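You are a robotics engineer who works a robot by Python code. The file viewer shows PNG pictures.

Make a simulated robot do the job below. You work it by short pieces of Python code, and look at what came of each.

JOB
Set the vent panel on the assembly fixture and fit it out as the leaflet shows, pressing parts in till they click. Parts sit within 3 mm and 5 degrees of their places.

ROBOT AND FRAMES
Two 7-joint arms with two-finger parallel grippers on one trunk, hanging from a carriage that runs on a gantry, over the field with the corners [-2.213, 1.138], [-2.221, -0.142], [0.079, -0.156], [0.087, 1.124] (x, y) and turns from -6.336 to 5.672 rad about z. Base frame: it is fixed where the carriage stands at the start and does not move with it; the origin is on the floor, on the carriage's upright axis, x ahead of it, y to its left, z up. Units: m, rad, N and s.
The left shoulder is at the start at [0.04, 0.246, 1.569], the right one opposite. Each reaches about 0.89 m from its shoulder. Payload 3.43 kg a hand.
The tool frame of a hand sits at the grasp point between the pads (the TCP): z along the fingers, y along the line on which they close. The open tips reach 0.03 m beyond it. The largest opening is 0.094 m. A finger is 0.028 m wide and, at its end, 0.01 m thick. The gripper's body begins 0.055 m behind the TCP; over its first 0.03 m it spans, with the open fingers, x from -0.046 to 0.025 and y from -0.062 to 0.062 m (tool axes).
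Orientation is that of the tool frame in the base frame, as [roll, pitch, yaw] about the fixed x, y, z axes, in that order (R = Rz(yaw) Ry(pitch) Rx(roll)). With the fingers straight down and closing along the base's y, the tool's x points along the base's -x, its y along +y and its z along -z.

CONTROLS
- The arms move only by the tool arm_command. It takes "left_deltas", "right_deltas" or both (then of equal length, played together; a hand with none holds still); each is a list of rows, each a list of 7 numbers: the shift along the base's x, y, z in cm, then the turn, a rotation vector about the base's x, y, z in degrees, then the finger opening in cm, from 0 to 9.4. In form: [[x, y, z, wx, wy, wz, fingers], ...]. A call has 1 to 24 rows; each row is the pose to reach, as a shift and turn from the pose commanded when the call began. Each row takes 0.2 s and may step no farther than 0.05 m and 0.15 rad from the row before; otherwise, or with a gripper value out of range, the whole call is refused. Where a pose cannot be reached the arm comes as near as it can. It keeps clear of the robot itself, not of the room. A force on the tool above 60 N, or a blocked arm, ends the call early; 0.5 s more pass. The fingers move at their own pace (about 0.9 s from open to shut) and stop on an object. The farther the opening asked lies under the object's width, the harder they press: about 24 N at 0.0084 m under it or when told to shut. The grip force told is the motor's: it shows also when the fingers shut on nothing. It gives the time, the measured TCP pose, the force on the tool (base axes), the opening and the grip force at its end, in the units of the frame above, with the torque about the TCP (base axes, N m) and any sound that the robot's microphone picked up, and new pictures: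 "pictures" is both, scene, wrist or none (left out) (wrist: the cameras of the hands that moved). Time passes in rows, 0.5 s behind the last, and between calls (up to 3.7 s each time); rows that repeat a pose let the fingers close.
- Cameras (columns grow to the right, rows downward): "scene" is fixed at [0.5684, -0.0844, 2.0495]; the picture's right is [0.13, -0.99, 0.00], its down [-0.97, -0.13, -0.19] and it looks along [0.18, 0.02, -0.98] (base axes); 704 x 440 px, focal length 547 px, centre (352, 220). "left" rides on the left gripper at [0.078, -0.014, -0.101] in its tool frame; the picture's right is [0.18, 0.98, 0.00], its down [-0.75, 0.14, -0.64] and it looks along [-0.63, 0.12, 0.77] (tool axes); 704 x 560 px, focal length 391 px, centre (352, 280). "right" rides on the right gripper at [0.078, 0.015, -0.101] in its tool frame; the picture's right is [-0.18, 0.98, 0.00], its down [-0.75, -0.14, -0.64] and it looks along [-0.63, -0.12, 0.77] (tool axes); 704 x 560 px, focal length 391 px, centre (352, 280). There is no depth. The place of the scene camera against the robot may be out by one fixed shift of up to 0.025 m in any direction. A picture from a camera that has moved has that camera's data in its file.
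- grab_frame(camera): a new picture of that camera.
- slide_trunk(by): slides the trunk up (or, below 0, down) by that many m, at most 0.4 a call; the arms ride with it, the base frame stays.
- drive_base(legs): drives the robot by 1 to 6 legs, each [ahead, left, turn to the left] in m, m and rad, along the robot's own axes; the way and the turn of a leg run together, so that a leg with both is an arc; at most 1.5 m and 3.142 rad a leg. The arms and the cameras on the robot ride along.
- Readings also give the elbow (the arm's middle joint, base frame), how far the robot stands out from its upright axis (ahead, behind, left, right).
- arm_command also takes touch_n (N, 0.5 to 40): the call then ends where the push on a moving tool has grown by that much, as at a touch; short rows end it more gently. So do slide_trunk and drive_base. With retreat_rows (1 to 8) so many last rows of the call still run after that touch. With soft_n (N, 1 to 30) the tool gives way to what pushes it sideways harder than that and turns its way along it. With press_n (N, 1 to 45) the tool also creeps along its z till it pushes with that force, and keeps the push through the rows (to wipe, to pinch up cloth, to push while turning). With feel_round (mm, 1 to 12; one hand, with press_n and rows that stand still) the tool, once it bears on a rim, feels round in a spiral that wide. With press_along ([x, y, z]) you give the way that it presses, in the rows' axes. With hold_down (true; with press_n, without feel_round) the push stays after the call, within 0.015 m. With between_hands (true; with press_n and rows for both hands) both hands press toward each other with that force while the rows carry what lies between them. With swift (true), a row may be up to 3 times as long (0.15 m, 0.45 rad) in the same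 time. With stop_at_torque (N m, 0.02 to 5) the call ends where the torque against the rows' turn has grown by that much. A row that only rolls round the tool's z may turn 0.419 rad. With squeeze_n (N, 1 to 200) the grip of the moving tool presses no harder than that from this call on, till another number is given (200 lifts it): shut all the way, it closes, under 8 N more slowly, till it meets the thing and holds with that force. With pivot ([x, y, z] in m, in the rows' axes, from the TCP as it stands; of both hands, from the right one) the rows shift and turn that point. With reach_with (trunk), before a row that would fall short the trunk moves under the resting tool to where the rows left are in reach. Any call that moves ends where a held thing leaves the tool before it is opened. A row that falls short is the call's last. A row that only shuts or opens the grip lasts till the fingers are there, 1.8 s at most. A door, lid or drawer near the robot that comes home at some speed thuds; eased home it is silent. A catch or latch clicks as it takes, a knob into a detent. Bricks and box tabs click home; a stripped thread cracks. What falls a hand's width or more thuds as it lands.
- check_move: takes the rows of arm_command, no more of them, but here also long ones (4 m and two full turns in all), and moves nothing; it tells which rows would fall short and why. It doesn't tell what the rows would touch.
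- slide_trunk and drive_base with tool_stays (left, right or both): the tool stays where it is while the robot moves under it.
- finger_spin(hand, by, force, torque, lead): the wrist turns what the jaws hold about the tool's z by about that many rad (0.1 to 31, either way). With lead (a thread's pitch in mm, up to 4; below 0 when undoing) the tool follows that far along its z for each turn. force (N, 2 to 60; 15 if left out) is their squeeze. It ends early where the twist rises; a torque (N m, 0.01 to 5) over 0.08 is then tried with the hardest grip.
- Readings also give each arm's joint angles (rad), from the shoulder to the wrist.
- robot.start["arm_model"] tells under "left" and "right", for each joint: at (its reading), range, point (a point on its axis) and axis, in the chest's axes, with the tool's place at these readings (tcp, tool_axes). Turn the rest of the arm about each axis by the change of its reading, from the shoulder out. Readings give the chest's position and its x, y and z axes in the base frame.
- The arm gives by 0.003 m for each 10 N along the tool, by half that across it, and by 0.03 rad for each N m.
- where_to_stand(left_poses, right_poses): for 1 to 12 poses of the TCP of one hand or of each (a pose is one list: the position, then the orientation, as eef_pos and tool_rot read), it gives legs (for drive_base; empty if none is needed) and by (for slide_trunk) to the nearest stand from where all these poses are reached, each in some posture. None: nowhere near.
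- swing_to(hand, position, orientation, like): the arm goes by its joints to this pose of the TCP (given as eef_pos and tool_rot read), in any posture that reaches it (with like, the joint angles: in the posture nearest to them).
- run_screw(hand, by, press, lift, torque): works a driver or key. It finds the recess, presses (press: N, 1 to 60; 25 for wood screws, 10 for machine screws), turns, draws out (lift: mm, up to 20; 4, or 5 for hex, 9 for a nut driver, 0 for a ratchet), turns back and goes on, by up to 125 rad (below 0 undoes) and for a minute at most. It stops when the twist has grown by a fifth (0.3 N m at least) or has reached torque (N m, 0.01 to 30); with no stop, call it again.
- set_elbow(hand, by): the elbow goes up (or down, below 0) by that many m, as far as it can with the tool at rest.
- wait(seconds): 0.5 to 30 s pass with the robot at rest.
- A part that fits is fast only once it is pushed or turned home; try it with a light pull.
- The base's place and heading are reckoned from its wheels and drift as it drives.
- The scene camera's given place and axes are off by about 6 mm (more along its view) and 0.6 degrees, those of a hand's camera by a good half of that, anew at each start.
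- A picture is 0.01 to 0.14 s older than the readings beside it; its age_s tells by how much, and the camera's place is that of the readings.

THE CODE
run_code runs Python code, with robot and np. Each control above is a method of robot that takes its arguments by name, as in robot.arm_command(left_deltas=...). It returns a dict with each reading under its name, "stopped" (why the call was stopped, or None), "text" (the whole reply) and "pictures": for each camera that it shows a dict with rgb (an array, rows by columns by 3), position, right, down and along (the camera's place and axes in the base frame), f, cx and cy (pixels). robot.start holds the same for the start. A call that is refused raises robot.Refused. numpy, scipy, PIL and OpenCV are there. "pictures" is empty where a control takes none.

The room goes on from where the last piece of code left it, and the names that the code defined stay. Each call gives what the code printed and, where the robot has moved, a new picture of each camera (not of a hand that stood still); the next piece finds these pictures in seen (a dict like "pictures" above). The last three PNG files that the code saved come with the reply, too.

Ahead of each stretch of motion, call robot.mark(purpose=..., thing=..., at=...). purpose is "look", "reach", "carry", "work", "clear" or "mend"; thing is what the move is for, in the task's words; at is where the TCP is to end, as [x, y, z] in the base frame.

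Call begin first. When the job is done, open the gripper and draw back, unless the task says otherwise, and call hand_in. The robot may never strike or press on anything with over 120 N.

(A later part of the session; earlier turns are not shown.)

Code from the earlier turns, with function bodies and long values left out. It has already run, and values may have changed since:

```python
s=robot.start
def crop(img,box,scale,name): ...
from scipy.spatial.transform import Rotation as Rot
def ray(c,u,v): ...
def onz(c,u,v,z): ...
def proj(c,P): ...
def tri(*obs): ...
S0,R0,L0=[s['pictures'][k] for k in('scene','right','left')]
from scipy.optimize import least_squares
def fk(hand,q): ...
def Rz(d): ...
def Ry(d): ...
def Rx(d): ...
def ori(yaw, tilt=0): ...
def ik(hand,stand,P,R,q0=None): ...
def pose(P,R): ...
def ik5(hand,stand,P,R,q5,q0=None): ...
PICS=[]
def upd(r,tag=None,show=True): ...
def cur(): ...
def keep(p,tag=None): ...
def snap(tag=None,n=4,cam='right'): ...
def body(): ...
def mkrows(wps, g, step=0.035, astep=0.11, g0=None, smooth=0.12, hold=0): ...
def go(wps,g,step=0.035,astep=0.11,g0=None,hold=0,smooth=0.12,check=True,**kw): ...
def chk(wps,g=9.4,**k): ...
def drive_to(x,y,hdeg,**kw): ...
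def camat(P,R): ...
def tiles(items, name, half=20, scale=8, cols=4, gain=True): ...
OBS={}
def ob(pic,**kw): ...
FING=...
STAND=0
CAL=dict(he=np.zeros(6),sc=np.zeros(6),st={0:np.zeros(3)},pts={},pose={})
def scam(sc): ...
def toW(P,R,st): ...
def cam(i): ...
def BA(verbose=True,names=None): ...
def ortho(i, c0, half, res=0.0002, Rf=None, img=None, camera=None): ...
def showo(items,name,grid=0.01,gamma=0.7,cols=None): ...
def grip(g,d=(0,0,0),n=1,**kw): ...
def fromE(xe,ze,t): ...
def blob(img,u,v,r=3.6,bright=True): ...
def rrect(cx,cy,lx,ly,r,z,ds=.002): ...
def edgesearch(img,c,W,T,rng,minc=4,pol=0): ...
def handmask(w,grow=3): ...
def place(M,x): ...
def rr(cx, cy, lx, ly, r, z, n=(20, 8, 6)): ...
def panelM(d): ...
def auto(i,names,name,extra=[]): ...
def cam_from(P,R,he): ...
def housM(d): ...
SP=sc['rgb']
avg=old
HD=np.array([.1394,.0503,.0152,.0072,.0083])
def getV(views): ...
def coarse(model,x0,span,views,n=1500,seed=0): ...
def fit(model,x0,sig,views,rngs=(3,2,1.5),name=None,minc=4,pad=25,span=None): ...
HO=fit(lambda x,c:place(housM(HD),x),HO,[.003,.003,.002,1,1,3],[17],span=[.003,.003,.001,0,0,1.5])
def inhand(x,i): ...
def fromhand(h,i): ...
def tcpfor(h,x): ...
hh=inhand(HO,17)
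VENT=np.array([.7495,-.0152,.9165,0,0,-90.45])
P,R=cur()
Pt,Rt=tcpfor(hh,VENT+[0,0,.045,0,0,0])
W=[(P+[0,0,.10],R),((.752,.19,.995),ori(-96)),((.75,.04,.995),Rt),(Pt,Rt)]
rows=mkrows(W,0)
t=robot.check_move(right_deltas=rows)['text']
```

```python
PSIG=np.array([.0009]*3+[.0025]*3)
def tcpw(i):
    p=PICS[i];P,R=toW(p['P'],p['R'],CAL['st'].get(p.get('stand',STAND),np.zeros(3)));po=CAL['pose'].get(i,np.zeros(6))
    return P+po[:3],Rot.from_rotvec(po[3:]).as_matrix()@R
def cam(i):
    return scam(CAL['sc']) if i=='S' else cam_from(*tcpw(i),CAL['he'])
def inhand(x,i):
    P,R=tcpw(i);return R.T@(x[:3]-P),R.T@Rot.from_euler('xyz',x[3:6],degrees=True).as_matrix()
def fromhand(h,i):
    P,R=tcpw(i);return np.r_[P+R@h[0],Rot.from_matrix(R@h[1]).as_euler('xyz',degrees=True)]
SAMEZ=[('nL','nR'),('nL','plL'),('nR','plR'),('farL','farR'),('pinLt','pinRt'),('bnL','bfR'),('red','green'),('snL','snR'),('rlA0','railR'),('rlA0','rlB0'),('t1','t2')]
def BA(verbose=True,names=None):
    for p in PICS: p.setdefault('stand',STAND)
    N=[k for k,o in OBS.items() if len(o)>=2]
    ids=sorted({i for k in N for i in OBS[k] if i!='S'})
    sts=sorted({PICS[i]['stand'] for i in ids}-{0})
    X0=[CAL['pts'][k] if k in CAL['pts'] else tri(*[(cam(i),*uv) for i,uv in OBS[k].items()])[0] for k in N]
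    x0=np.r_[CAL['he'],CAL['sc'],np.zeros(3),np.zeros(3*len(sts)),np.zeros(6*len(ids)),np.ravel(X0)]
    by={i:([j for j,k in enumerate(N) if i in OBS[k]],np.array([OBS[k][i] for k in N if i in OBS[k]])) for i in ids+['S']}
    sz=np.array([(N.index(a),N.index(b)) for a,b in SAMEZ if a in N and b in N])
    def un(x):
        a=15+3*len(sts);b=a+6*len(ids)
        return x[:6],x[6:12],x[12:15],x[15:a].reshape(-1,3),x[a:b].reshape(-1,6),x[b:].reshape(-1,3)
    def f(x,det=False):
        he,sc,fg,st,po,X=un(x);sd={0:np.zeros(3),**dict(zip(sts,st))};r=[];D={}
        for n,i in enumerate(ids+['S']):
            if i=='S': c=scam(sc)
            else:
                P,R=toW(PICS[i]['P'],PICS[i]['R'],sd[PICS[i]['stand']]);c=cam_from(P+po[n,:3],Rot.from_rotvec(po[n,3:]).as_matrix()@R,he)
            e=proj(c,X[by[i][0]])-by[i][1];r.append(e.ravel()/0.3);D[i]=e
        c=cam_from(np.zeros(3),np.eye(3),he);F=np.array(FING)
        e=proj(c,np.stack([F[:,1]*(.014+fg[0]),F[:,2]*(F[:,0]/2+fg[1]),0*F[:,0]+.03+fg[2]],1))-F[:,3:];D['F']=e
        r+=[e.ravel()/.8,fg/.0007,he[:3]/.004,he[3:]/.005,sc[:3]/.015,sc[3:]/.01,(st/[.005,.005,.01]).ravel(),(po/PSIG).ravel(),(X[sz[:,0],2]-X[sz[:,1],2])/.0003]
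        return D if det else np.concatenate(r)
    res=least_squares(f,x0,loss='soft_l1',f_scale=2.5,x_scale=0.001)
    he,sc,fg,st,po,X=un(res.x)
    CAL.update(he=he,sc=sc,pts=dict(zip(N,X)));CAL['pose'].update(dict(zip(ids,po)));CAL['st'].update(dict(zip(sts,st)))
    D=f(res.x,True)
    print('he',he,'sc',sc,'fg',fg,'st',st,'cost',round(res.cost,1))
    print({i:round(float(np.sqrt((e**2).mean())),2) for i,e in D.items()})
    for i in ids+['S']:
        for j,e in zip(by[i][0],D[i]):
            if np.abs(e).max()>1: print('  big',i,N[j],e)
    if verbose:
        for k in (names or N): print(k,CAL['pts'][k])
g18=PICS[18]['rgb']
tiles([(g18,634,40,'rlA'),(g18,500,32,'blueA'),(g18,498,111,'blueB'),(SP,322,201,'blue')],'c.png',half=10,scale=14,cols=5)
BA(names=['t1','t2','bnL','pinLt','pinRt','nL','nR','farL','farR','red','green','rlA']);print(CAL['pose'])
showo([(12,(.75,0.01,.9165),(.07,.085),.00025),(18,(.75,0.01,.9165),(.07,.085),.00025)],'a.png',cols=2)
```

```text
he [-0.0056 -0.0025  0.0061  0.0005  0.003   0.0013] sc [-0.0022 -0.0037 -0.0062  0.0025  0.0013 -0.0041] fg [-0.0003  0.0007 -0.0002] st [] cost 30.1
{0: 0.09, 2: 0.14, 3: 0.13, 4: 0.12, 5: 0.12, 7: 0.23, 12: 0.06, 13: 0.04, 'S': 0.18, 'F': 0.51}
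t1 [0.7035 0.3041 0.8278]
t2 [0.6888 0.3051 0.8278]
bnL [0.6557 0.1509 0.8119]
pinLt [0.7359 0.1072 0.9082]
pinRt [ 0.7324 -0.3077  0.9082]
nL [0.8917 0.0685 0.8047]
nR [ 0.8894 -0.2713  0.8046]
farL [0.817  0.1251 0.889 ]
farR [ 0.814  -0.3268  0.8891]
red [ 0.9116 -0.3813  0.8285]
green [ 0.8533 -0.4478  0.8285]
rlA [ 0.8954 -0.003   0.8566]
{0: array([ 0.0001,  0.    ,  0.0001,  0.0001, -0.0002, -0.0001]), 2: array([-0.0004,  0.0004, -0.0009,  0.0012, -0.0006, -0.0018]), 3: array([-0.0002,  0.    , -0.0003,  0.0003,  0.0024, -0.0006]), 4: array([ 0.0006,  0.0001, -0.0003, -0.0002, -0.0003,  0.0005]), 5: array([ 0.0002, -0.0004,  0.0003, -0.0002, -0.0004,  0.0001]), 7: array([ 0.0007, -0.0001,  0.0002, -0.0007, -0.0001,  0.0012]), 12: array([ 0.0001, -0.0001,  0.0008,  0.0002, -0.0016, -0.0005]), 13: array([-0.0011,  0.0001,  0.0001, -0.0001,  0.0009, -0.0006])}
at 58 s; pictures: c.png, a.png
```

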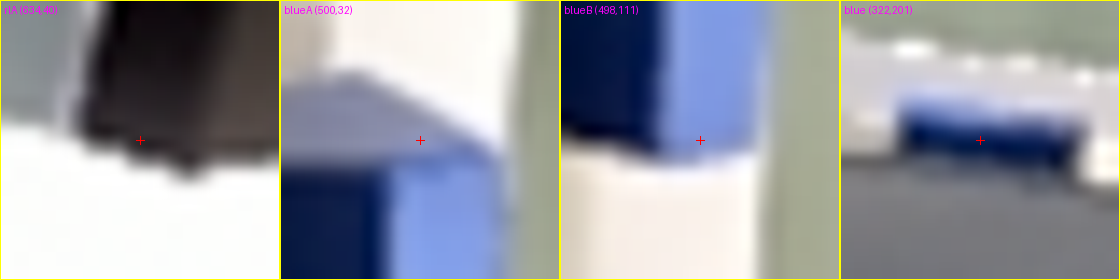

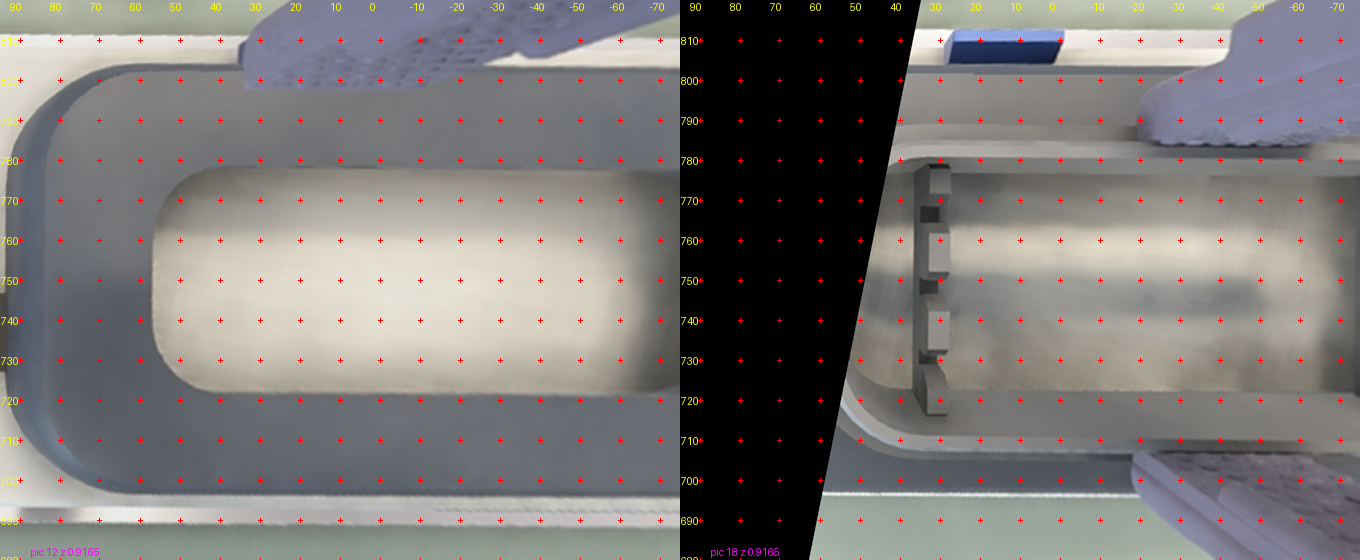

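```python
ob(18,rlA=(637.2,42.7),rlA0=(629.3,39.8))
BA(False);print(CAL['pose'][12],CAL['pose'][18])
x=fit(lambda x,c:place(rr(0,0,x[6],x[7],x[8],0,(40,8,10)),x),[.7497,-.016,.9155,0,0,-90.5,.145,.056,.018],[.003,.003,.0005,.1,.1,1,.003,.003,.003],[12],rngs=(2,2,1.5))
x2=fit(lambda x,c:place(rr(0,0,x[6],x[7],x[8],0,(40,8,10)),x),x,[.003,.003,.0001,.1,.1,1,.003,.003,.003],[(SP,cam('S'))],rngs=(2,2,1.5))
VENT=x[:6];VD=x[6:]
y=fit(lambda x,c:place(housM(x[6:]),x),np.r_[fromhand(hh,17),HD],[.003]*3+[.5,.3,2]+[.003,.0002,.003,.003,.003],[17],rngs=(3,2,2,1.5))
y13=fit(lambda x,c:place(housM(x[6:]),x),np.r_[[.6932,.2539,.834,0,0,-93.7],HD],[.003]*3+[.1,.1,2]+[.003,.003,.003,.003,.003],[0,13],rngs=(3,2,2,1.5))
HD=y[6:];hh=inhand(y,17);print(hh)
y=fit(lambda x,c:place(housM(HD),x),fromhand(hh,18),[.003]*3+[.5,.5,2],[18],rngs=(3,2,2,1.5),name='a.png')
```

```text
he [-0.0056 -0.0026  0.006   0.0001  0.0031  0.0013] sc [-0.0024 -0.0038 -0.0063  0.0026  0.0012 -0.0041] fg [-0.0003  0.0007 -0.0002] st [] cost 31.2
{0: 0.09, 2: 0.15, 3: 0.13, 4: 0.12, 5: 0.12, 7: 0.23, 12: 0.09, 13: 0.05, 18: 0.15, 'S': 0.18, 'F': 0.51}
[-0.0001 -0.0001  0.0008  0.0003 -0.0014 -0.0005] [ 0.0004 -0.0002  0.0002 -0.0003 -0.0007 -0.0002]
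fit [  0.7495  -0.0168   0.9156   0.0109   0.0025 -90.4048   0.1466   0.0563
   0.0176] n 135 med|e| 0.13 sd [0.     0.0004 0.0005 0.0983 0.0984 0.0791 0.0005 0.0002 0.0003]
fit [  0.7487  -0.0159   0.9156   0.0097   0.0007 -90.3241   0.1446   0.0556
   0.0188] n 136 med|e| 0.10 sd [0.0002 0.0003 0.0001 0.1    0.1    0.2526 0.0006 0.0003 0.0011]
fit [  0.7538   0.2607   0.8309   0.1906   0.214  -99.7756   0.1393   0.0503
   0.0154   0.007    0.0078] n 159 med|e| 0.07 sd [0.0001 0.0003 0.0005 0.2062 0.1535 0.0413 0.0007 0.0002 0.0004 0.0001
 0.0004]
fit [  0.6928   0.2556   0.8361   0.0464   0.0178 -93.7659   0.1358   0.0491
   0.0147   0.0071   0.0085] n 387 med|e| 0.13 sd [0.     0.0001 0.0002 0.0908 0.0909 0.0433 0.0003 0.0001 0.0003 0.0001
 0.0002]
(array([-0.0001, -0.0002,  0.0235]), array([[-1.    ,  0.0022, -0.0037],
       [ 0.0022,  1.    , -0.0049],
       [ 0.0037, -0.0049, -1.    ]]))
fit [  0.7506  -0.0137   0.9629   0.2915  -0.3557 -90.5689] n 142 med|e| 0.11 sd [0.     0.0001 0.0001 0.193  0.1022 0.0387]
at 58 s; pictures: a.png
```

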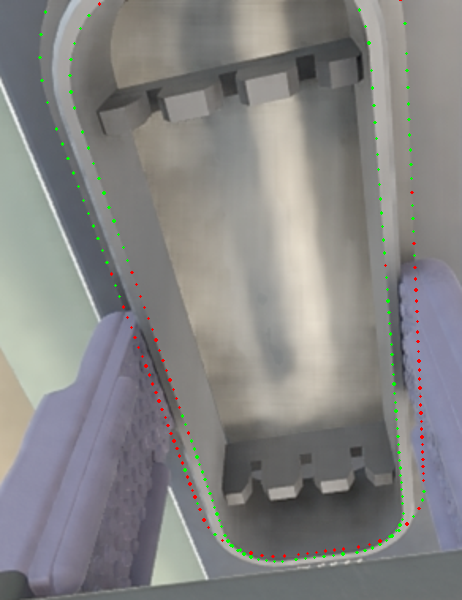

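```python
def rel(wps,g,step=.005,astep=.03,hold=0,**kw):
    # wps: (dP, rotvec deg) from the commanded pose
    P,R=cur()
    return go([(P+np.array(d),Rot.from_rotvec(np.radians(rv)).as_matrix()@R) for d,rv in wps],g,step=step,astep=astep,hold=hold,smooth=.06,**kw)
def corr(i,xnow,xt):
    h=inhand(xnow,i);P,R=tcpw(i);Pt,Rt=tcpfor(h,xt)
    d=Pt-P;rv=np.degrees(Rot.from_matrix(Rt@R.T).as_rotvec());print('corr',d,rv);return d,rv
y[1]+=.0004
d,rv=corr(18,y,np.array([.7495,-.016,.927,0,0,-90.4]))
rel([([d[0],d[1],-.006],rv),([d[0],d[1],-.038],rv)],0,step=.004,touch_n=5)
p=snap('housin',4)
```

```text
corr [-0.0009 -0.0028 -0.0359] [0.3582 0.2885 0.168 ]
t 60.2 P [ 0.7487 -0.0175  0.9743] zaxis [-0.005 -0.009 -1.   ] yaw -90.4 F [-0.3, -0.3, 0.0] T [-0.07, -0.06, 0.0] w 0.0548 g 24.0 stop: stopped in row 7 (right hand): the force on the tool changed by as much as was asked; the commanded pose now lies on the row's line, as far along as the tool got
   | right joints allow a turn about the tool's z of: [2.094, -1.047]
   | stopped in row 7 (right hand): the force on the tool changed by as much as was asked; the commanded pose now lies on the row's line, as far along as the tool got
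pic 19 housin
at 60 s; pictures: scene, right
```

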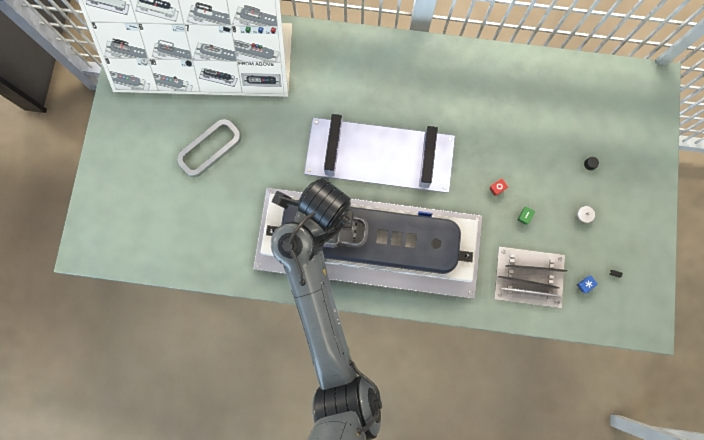

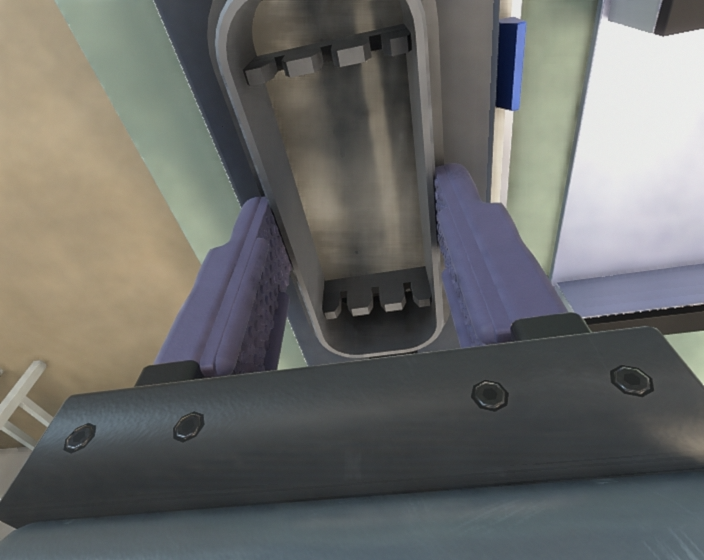

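```python
g19=PICS[19]['rgb']
tiles([(g19,660,34,'rlA'),(g19,521,22,'blueA'),(g19,515,109,'blueB')],'c.png',half=10,scale=14,cols=5)
showo([(18,(.75,-0.01,.9165),(.07,.085),.00025),(19,(.75,-0.01,.9165),(.07,.085),.00025)],'a.png',cols=2)
```

```text
at 60 s; pictures: c.png, a.png
```

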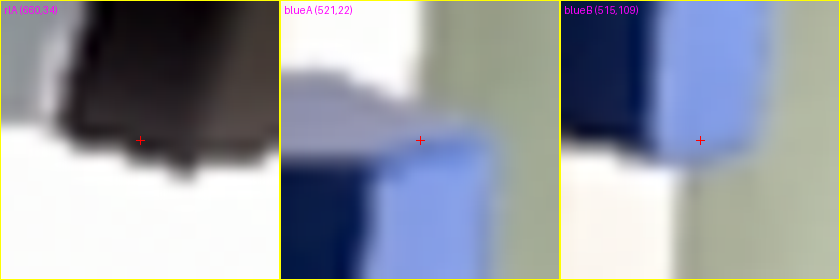

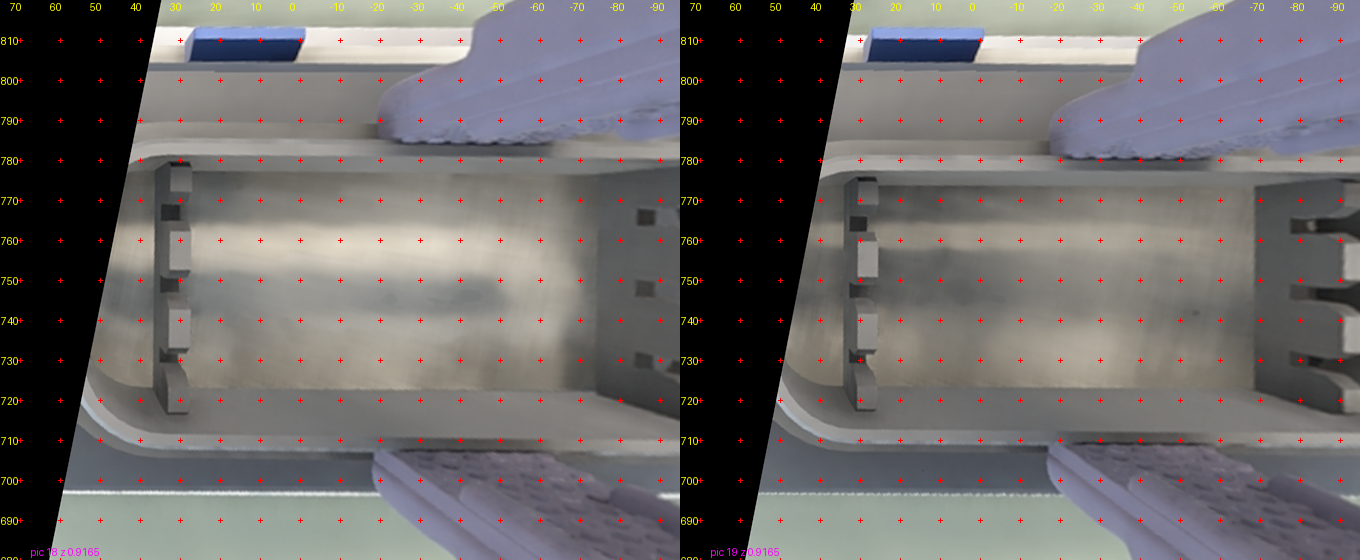

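```python
ob(19,rlA=(663.0,36.7),rlA0=(653.6,33.3),blA=(517.6,23.7),blB=(511.4,110.9),blC=(526.7,21.7))
ob(18,blA=(497.8,34.2),blB=(494.9,112.7),blC=(506,33))
BA(names=['blA','blB','blC']);print(CAL['pose'][12],CAL['pose'][18],CAL['pose'][19])
y=fit(lambda x,c:place(housM(HD),x),fromhand(hh,19),[.003]*3+[.5,.5,2],[19],rngs=(3,2,2,1.5))
Ro=Rot.from_euler('xyz',y[3:6],degrees=True).as_matrix()@Rz(90)
showo([(19,y[:3]-Ro[:,2]*.0085,(.036,.08),.00012,Ro),(19,y[:3],(.036,.08),.00012,Ro)],'a.png',cols=1)
```

```text
he [-0.0056 -0.0026  0.0062  0.0001  0.003   0.0014] sc [-0.0025 -0.0038 -0.0064  0.0027  0.0011 -0.0042] fg [-0.0003  0.0007 -0.0002] st [] cost 34.4
{0: 0.09, 2: 0.15, 3: 0.13, 4: 0.13, 5: 0.12, 7: 0.23, 12: 0.14, 13: 0.05, 18: 0.08, 19: 0.16, 'S': 0.18, 'F': 0.52}
blA [0.8104 0.0262 0.9155]
blB [ 0.8114 -0.0029  0.912 ]
blC [0.8125 0.0266 0.918 ]
[-0.      0.0001  0.0009  0.0005 -0.0015 -0.0003] [ 0.0002 -0.      0.0007  0.     -0.0011  0.0006] [ 0.     -0.0005 -0.0006 -0.0008  0.0006 -0.0012]
fit [  0.7484  -0.0184   0.9502  -0.1193  -0.4333 -90.3703] n 154 med|e| 0.09 sd [0.     0.0001 0.0001 0.1839 0.0995 0.0374]
at 60 s; pictures: a.png
```

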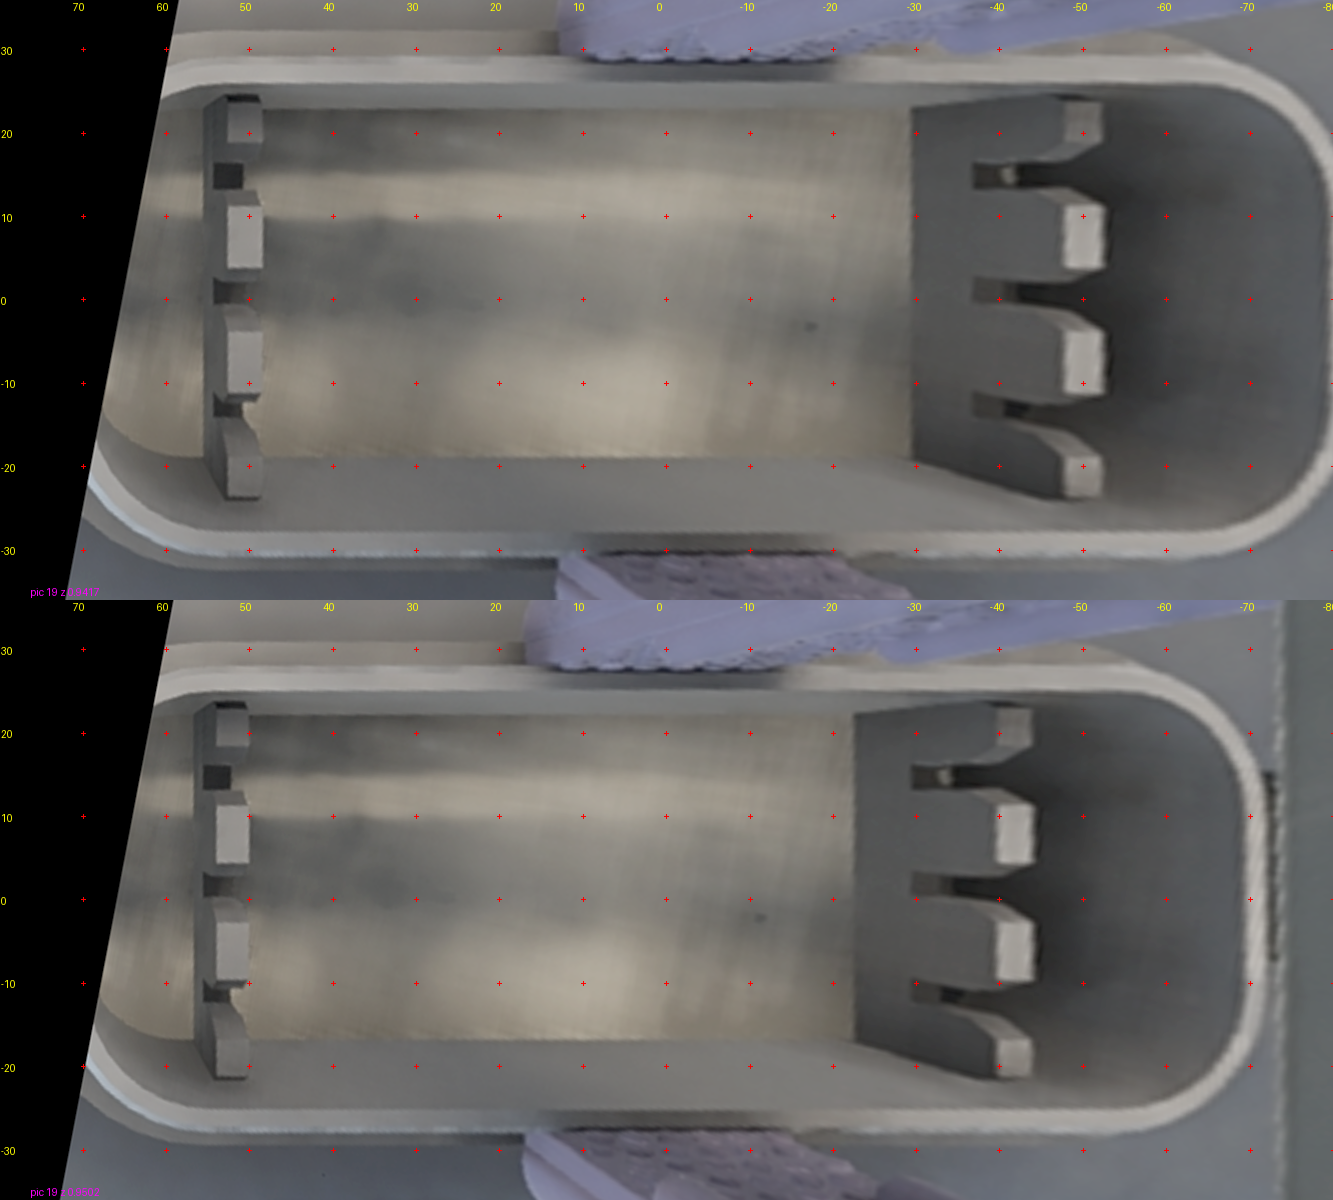

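```python
rv=[.4,-.1,0]
rel([([.0011,.0022,.001],rv),([.0011,.0022,-.026],rv)],0,step=.0025,touch_n=5)
p=snap('housin',4)
```

```text
t 63.8 P [ 0.7502 -0.0172  0.9503] zaxis [-0.003  0.001 -1.   ] yaw -90.4 F [-1.9, -0.7, 0.7] T [-0.14, -0.08, -0.06] w 0.0548 g 24.1 stop: stopped in row 16 (right hand): the force on the tool changed by as much as was asked; the commanded pose now lies on the row's line, as far along as the tool got
   | right joints allow a turn about the tool's z of: [2.269, -1.396]
   | heard: snap
   | stopped in row 16 (right hand): the force on the tool changed by as much as was asked; the commanded pose now lies on the row's line, as far along as the tool got
pic 20 housin
at 64 s; pictures: scene, right
```

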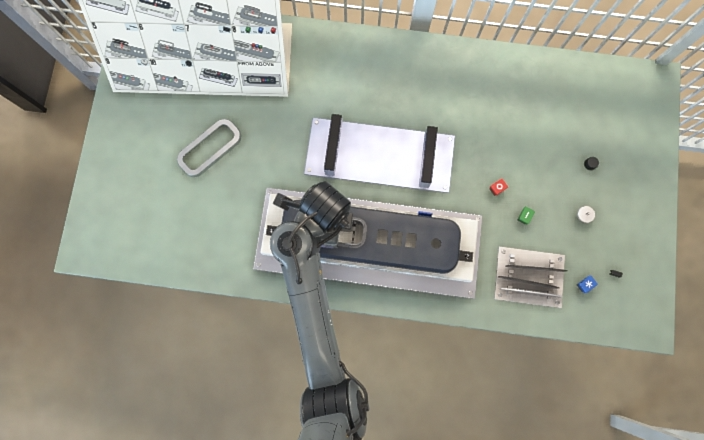

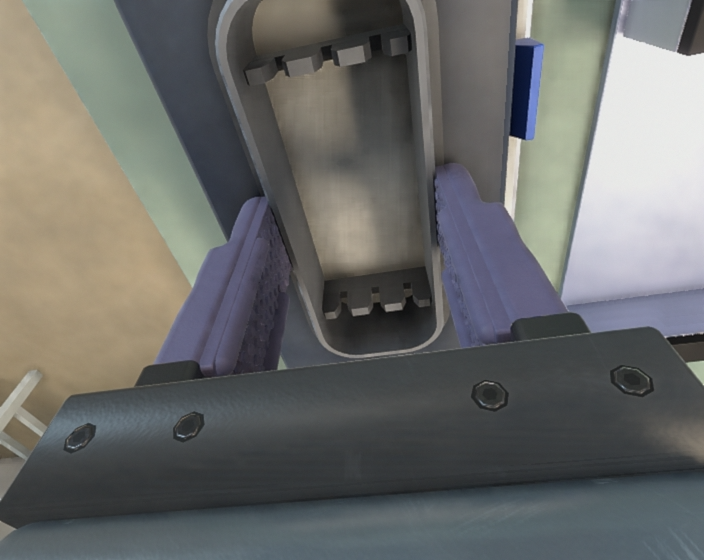

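```python
robot.mark(purpose='work',thing='vent housing',at=[.7497,-.0165,.950])
def press(n,rows=5,g=0,**kw): return upd(robot.arm_command(right_deltas=[[0,0,0,0,0,0,g]]*rows,press_n=n,**kw))
press(18)
p=snap('houspressed',4)
```

```text
t 65.0 P [ 0.7502 -0.0161  0.9503] zaxis [-0.003  0.001 -1.   ] yaw -90.4 F [-5.0, -2.3, 15.1] T [0.02, 0.12, 0.03] w 0.0548 g 24.0 stop: None
   | right_mean force: [-5.03, -2.4, 15.42]
   | right joints allow a turn about the tool's z of: [2.269, -5.585]
pic 21 houspressed
at 65 s; pictures: scene
```

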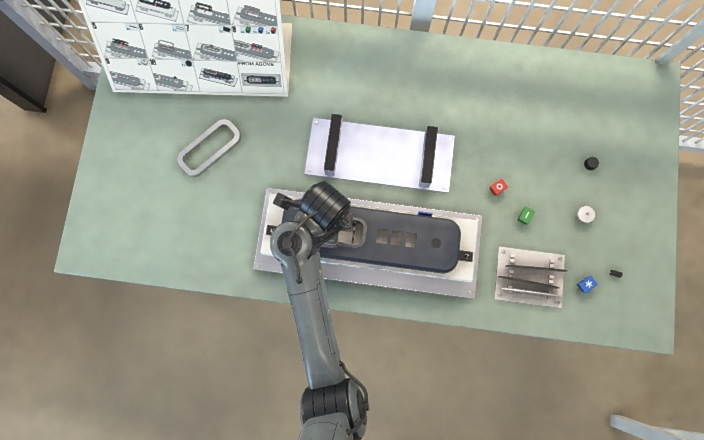

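```python
for n,(a,b) in dict(silver=((500.7,288.2),(561.3,296.5)),dark1=((498.3,276.8),(559.7,287.5)),dark2=((505.8,266),(567.3,270.7))).items():
    A=onz(cam('S'),*a,.822);B=onz(cam('S'),*b,.822);print(n,(A+B)/2,np.linalg.norm(A-B),np.degrees(np.arctan2(*(B-A)[[1,0]])))
P,R=cur()
robot.mark(purpose='clear',thing='vent housing',at=[.75,-.02,.99])
upd(robot.arm_command(right_deltas=[[0,0,.5,0,0,0,0],[0,0,.5,0,0,0,6.6]]))
robot.mark(purpose='reach',thing='silver vane',at=[.688,-.472,.85])
W=[((P[0],P[1]-.003,.99),ori(-90.4)),((.73,-.2,.995),ori(-90.4)),((.688,-.472,.985),ori(-90.4))]
rows=mkrows(W,1.6,g0=(6.6,4),smooth=.08);t=robot.check_move(right_deltas=rows)['text'];print(len(rows),t)
if 'every row' in t:
    upd(robot.arm_command(right_deltas=rows));body()
    p=snap('rack',4)
    crop(((p['rgb']/255)**.8*255).astype(np.uint8),(130,0,600,350),3,'a.png')
```

```text
silver [ 0.6809 -0.4696  0.822 ] 0.13419445062962437 -90.6671828764827
dark1 [ 0.7028 -0.4637  0.822 ] 0.1369396685647815 -92.81495884615262
dark2 [ 0.7356 -0.4785  0.822 ] 0.1368859525622779 -87.25943385746018
t 66.1 P [ 0.7516 -0.0152  0.9481] zaxis [-0.003  0.001 -1.   ] yaw -90.4 F [-0.7, 0.9, -0.6] T [0.01, 0.01, -0.01] w 0.0661 g 0.1 stop: None
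   | right joints allow a turn about the tool's z of: [2.269, -1.571]
19 every row is in reach
t 70.3 P [ 0.6868 -0.4733  0.9871] zaxis [ 0.003  0.005 -1.   ] yaw -90.3 F [-0.4, -0.1, -0.7] T [0.02, -0.02, -0.01] w 0.016 g 0.0 stop: None
   | right joints allow a turn about the tool's z of: [3.84, -5.585]
q [-0.276, 0.539, 1.965, 1.066, 0.606, -1.686, 0.222] elbow [0.464, -0.2039, 1.171] base [0.0759, 0.0169, 1.154] chest [0.0738, 0.019, 1.4356]
pic 22 rack
at 70 s; pictures: scene, right, a.png
```

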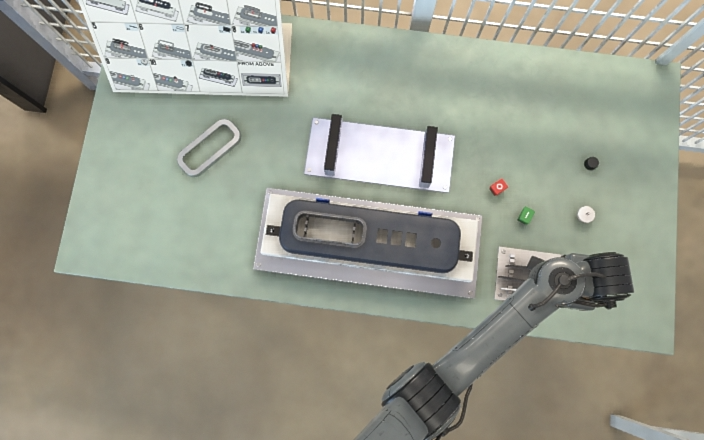

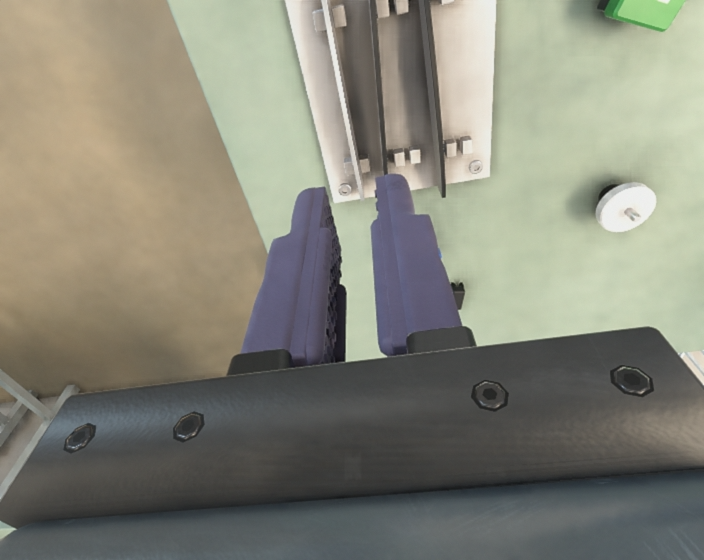

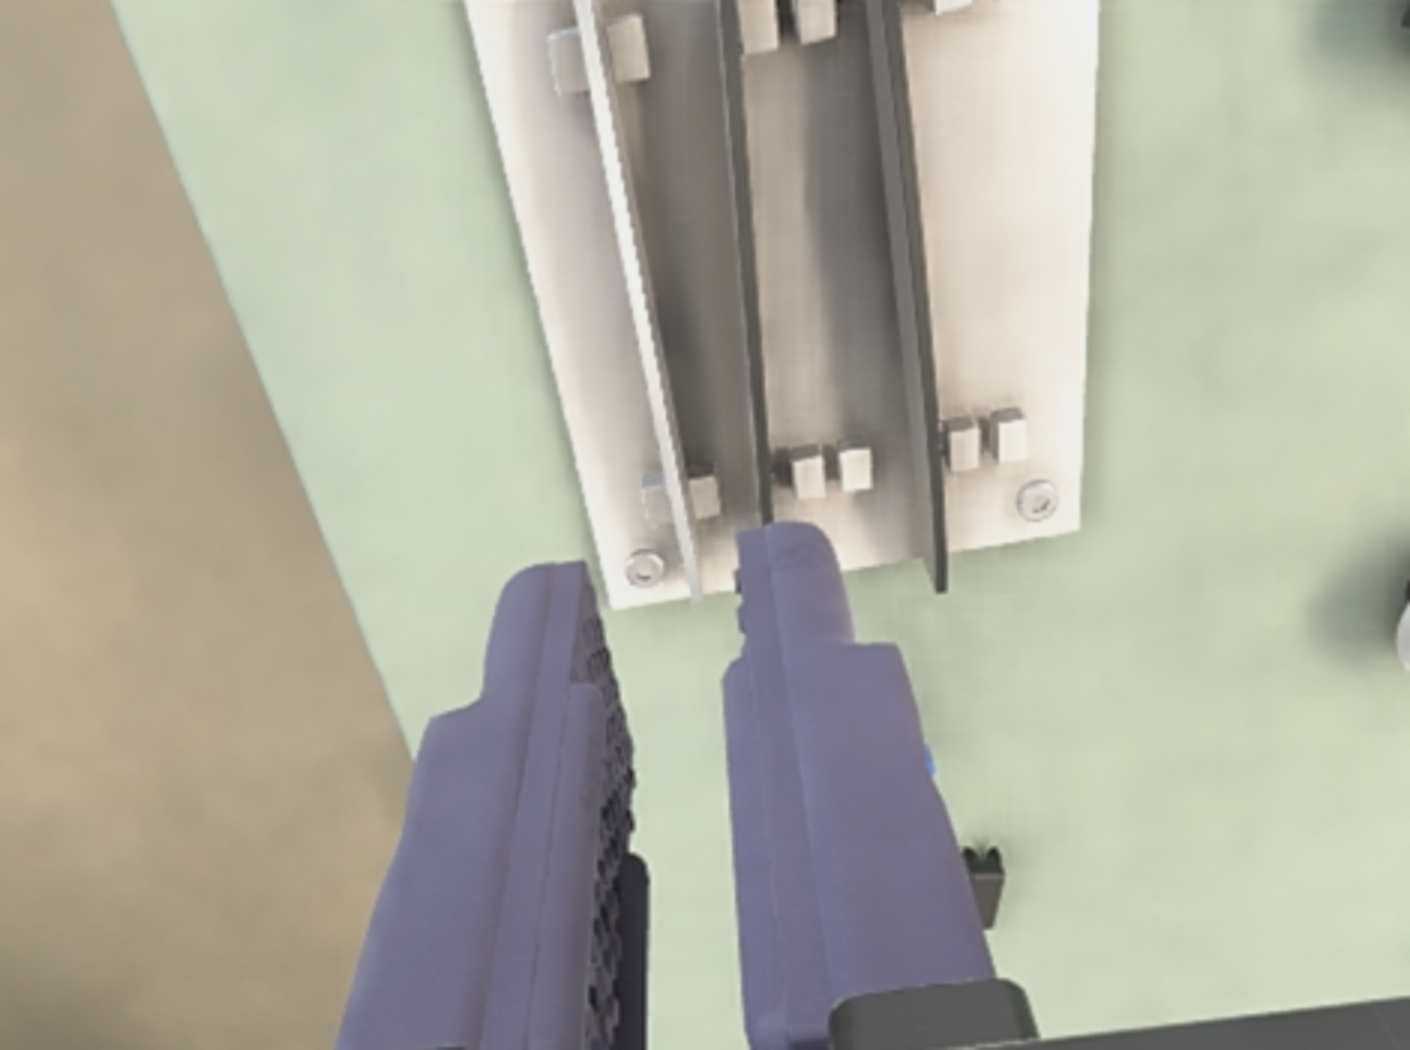

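```python
p=dict(R0);p['P']=np.array(s['right_eef_pos']);p['R']=Rot.from_euler('xyz',s['right_tool_rot']).as_matrix();p['w']=.0941;p['stand']=-1;p['tag']='start';PICS.append(p);print(len(PICS)-1)
g22=PICS[22]['rgb'];r=R0['rgb']
tiles([(g22,334,203,'rnR'),(g22,490,176,'rfR'),(g22,345,190,'rsnR'),(g22,476,167,'rsfR'),(g22,636,218,'shaft'),
(avg,562,308,'rnR'),(avg,565,255,'rfR'),(avg,495,299,'rnL'),(avg,499,246,'rfL'),(avg,588,213,'shaft'),
(r,257,310,'rfR'),(r,350,217,'rnL'),(r,367,295,'rfL'),(r,407,328,'bfR'),(r,340,351,'green'),(r,391,208,'bnR'),(avg,475,298,'bnR'),(r,450,320,'pinRt'),(r,346,244,'silverL'),(g22,362,200,'silverR')],'c.png',half=10,scale=14,cols=5)
```

```text
23
at 70 s; pictures: c.png
```

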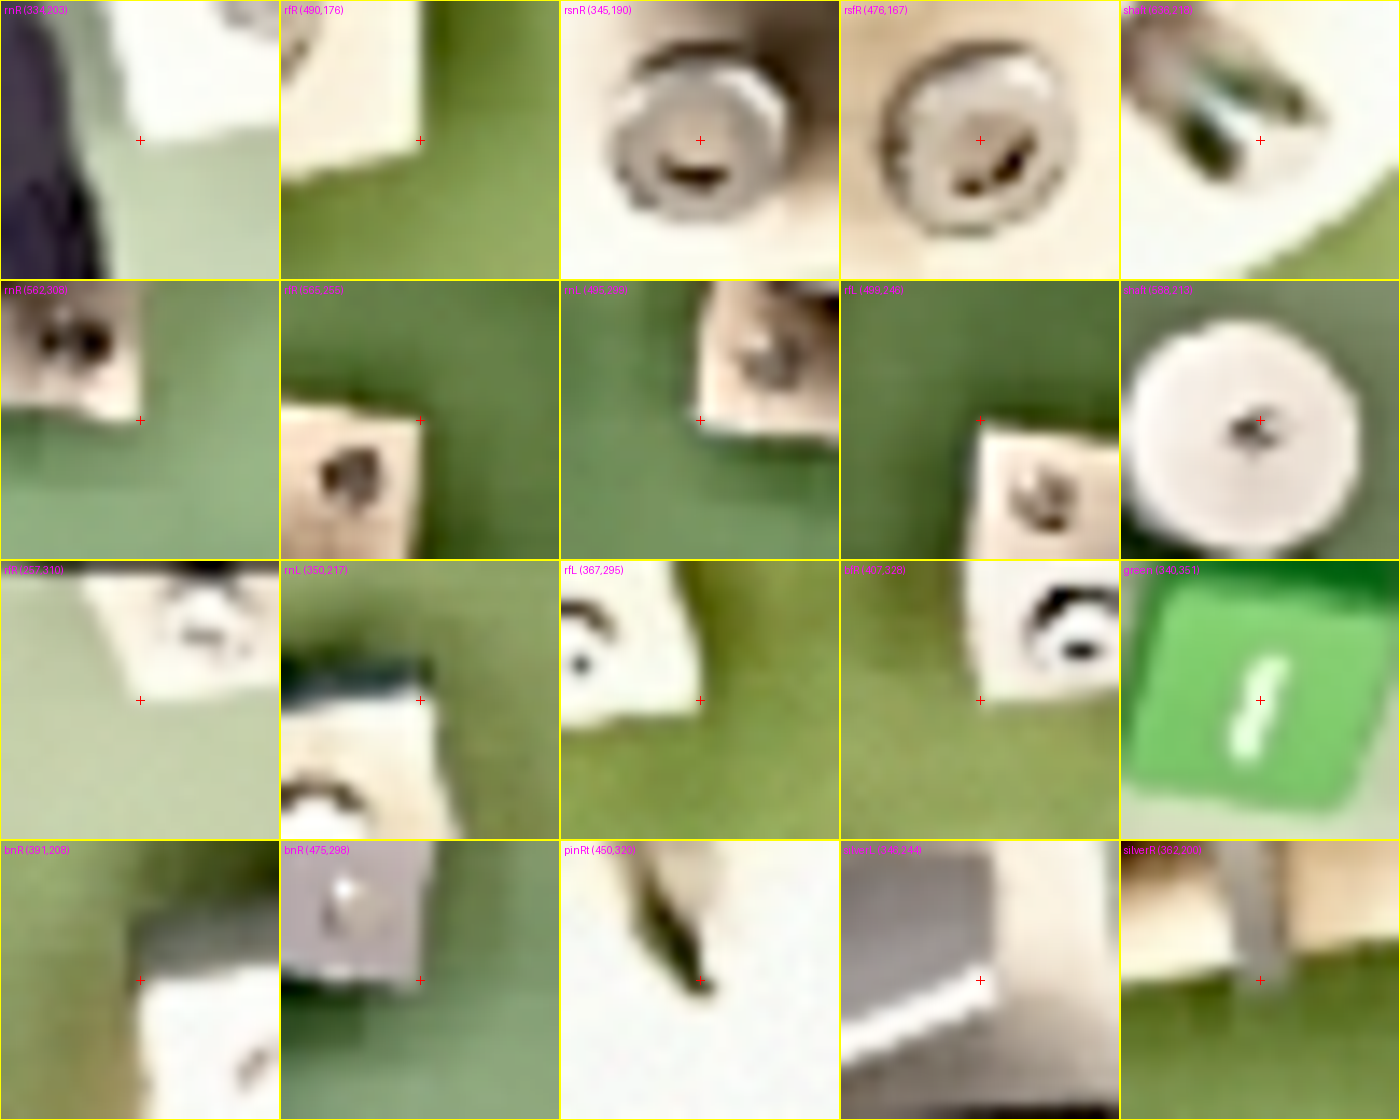

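```python
ob(22,rnR=(333.7,203.5),rfR=(490.2,177))
ob('S',rnR=(562,308.3),rfR=(565.3,255),rnL=(494.7,299.8),rfL=(499.2,246.4),bnR=(474.8,298.7))
ob(23,rfR=(256.8,310.3),rnL=(350.7,216.2),rfL=(367.4,295.9),bfR=(407,328.5),green=(339.8,351.6),bnR=(390.7,208.3),pinRt=(450.3,320.6))
SAMEZ+=[('rnR','rfR'),('rnL','rfR'),('rfL','rfR'),('bnR','bfR')]
BA(names=['rnR','rfR','rnL','rfL','bnR','nL','nR','green','farL']);print(CAL['pose'][22])
side=np.array([[0,0,-1.],[0,1,0],[1,0,0]])
showo([(22,(.712,-.475,.824),(.045,.085),.00025),('S',(.712,-.475,.824),(.045,.085),.00025),(23,(.6825,-.47,.805),(.045,.085),.00025,side),(23,(.7365,-.478,.805),(.045,.085),.00025,side)],'a.png',cols=2)
```

```text
he [-0.0058 -0.0026  0.0064  0.0004  0.0032  0.0008] sc [-0.0009 -0.0045 -0.0075  0.0031  0.0022 -0.0033] fg [-0.0003  0.0006 -0.0002] st [[-0.0022 -0.0001 -0.0002]] cost 37.2
{0: 0.08, 2: 0.16, 3: 0.14, 4: 0.13, 5: 0.12, 7: 0.23, 12: 0.14, 13: 0.05, 18: 0.08, 19: 0.16, 22: 0.01, 23: 0.09, 'S': 0.17, 'F': 0.52}
rnR [ 0.6563 -0.5452  0.8059]
rfR [ 0.7765 -0.5459  0.8059]
rnL [ 0.6567 -0.3948  0.806 ]
rfL [ 0.7776 -0.3956  0.8059]
bnR [ 0.6524 -0.3501  0.8108]
nL [0.8915 0.0685 0.8048]
nR [ 0.8894 -0.2707  0.8048]
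green [ 0.8535 -0.4472  0.8286]
farL [0.8167 0.1249 0.8893]
[-0.0002  0.     -0.0001  0.0001  0.0002 -0.0001]
at 70 s; pictures: a.png
```

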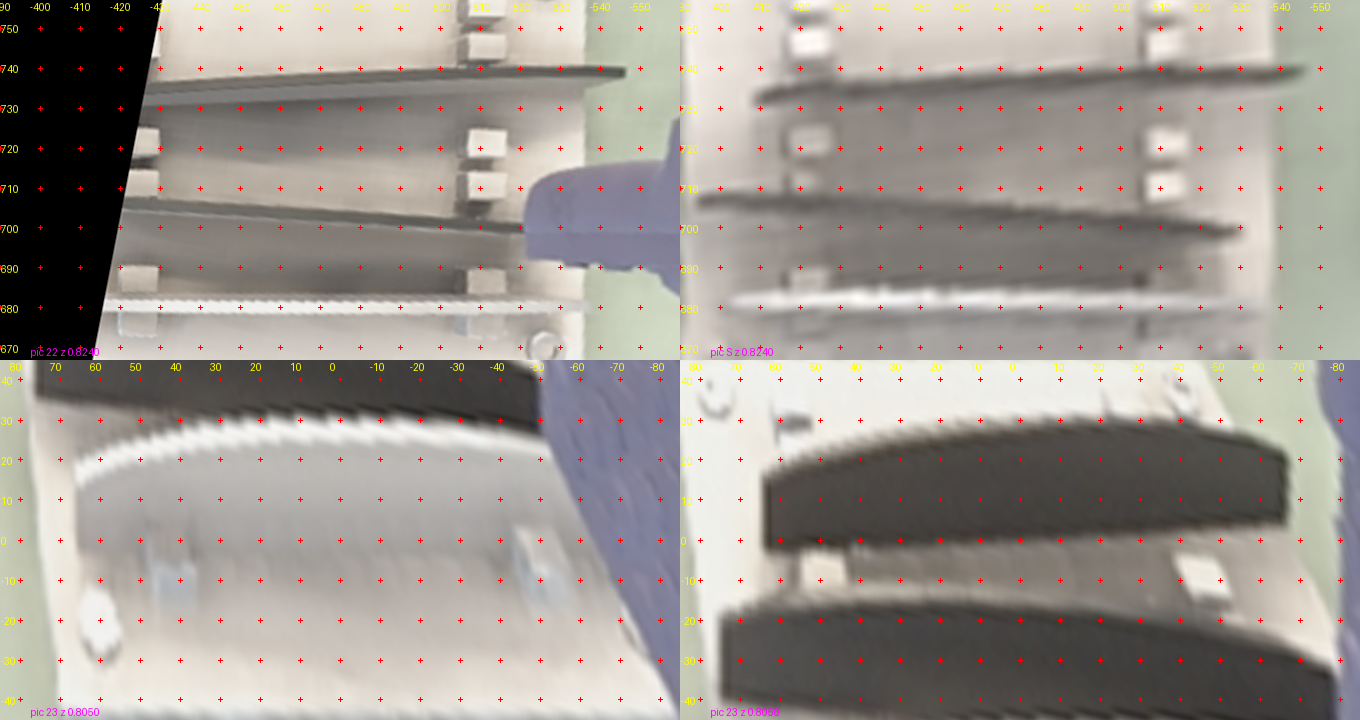

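```python
robot.mark(purpose='reach',thing='silver vane',at=[.6805,-.470,.856])
upd(robot.slide_trunk(by=-0.09))
go([((.6805,-.470,.876),ori(-90.15))],1.2,step=.012)
p=snap('silver',4)
crop(((p['rgb']/255)**.9*255).astype(np.uint8),(150,0,600,350),3,'b.png')
showo([(24,(.70,-.475,.834),(.045,.085),.00025),(24,(.70,-.475,.8235),(.045,.085),.00025)],'a.png',cols=2,gamma=1)
```

```text
t 72.0 P [ 0.6871 -0.4726  0.8969] zaxis [ 0.003  0.003 -1.   ] yaw -90.3 F [-0.3, 0.5, 0.7] T [-0.01, 0.0, 0.02] w 0.016 g 0.1 stop: None
t 73.0 P [ 0.6792 -0.4689  0.8773] zaxis [ 0.003  0.003 -1.   ] yaw -90.3 F [0.0, -0.1, 0.1] T [0.01, 0.0, -0.01] w 0.012 g 0.1 stop: None
   | right joints allow a turn about the tool's z of: [3.84, -5.585]
pic 24 silver
at 73 s; pictures: scene, right, left, b.png, a.png
```

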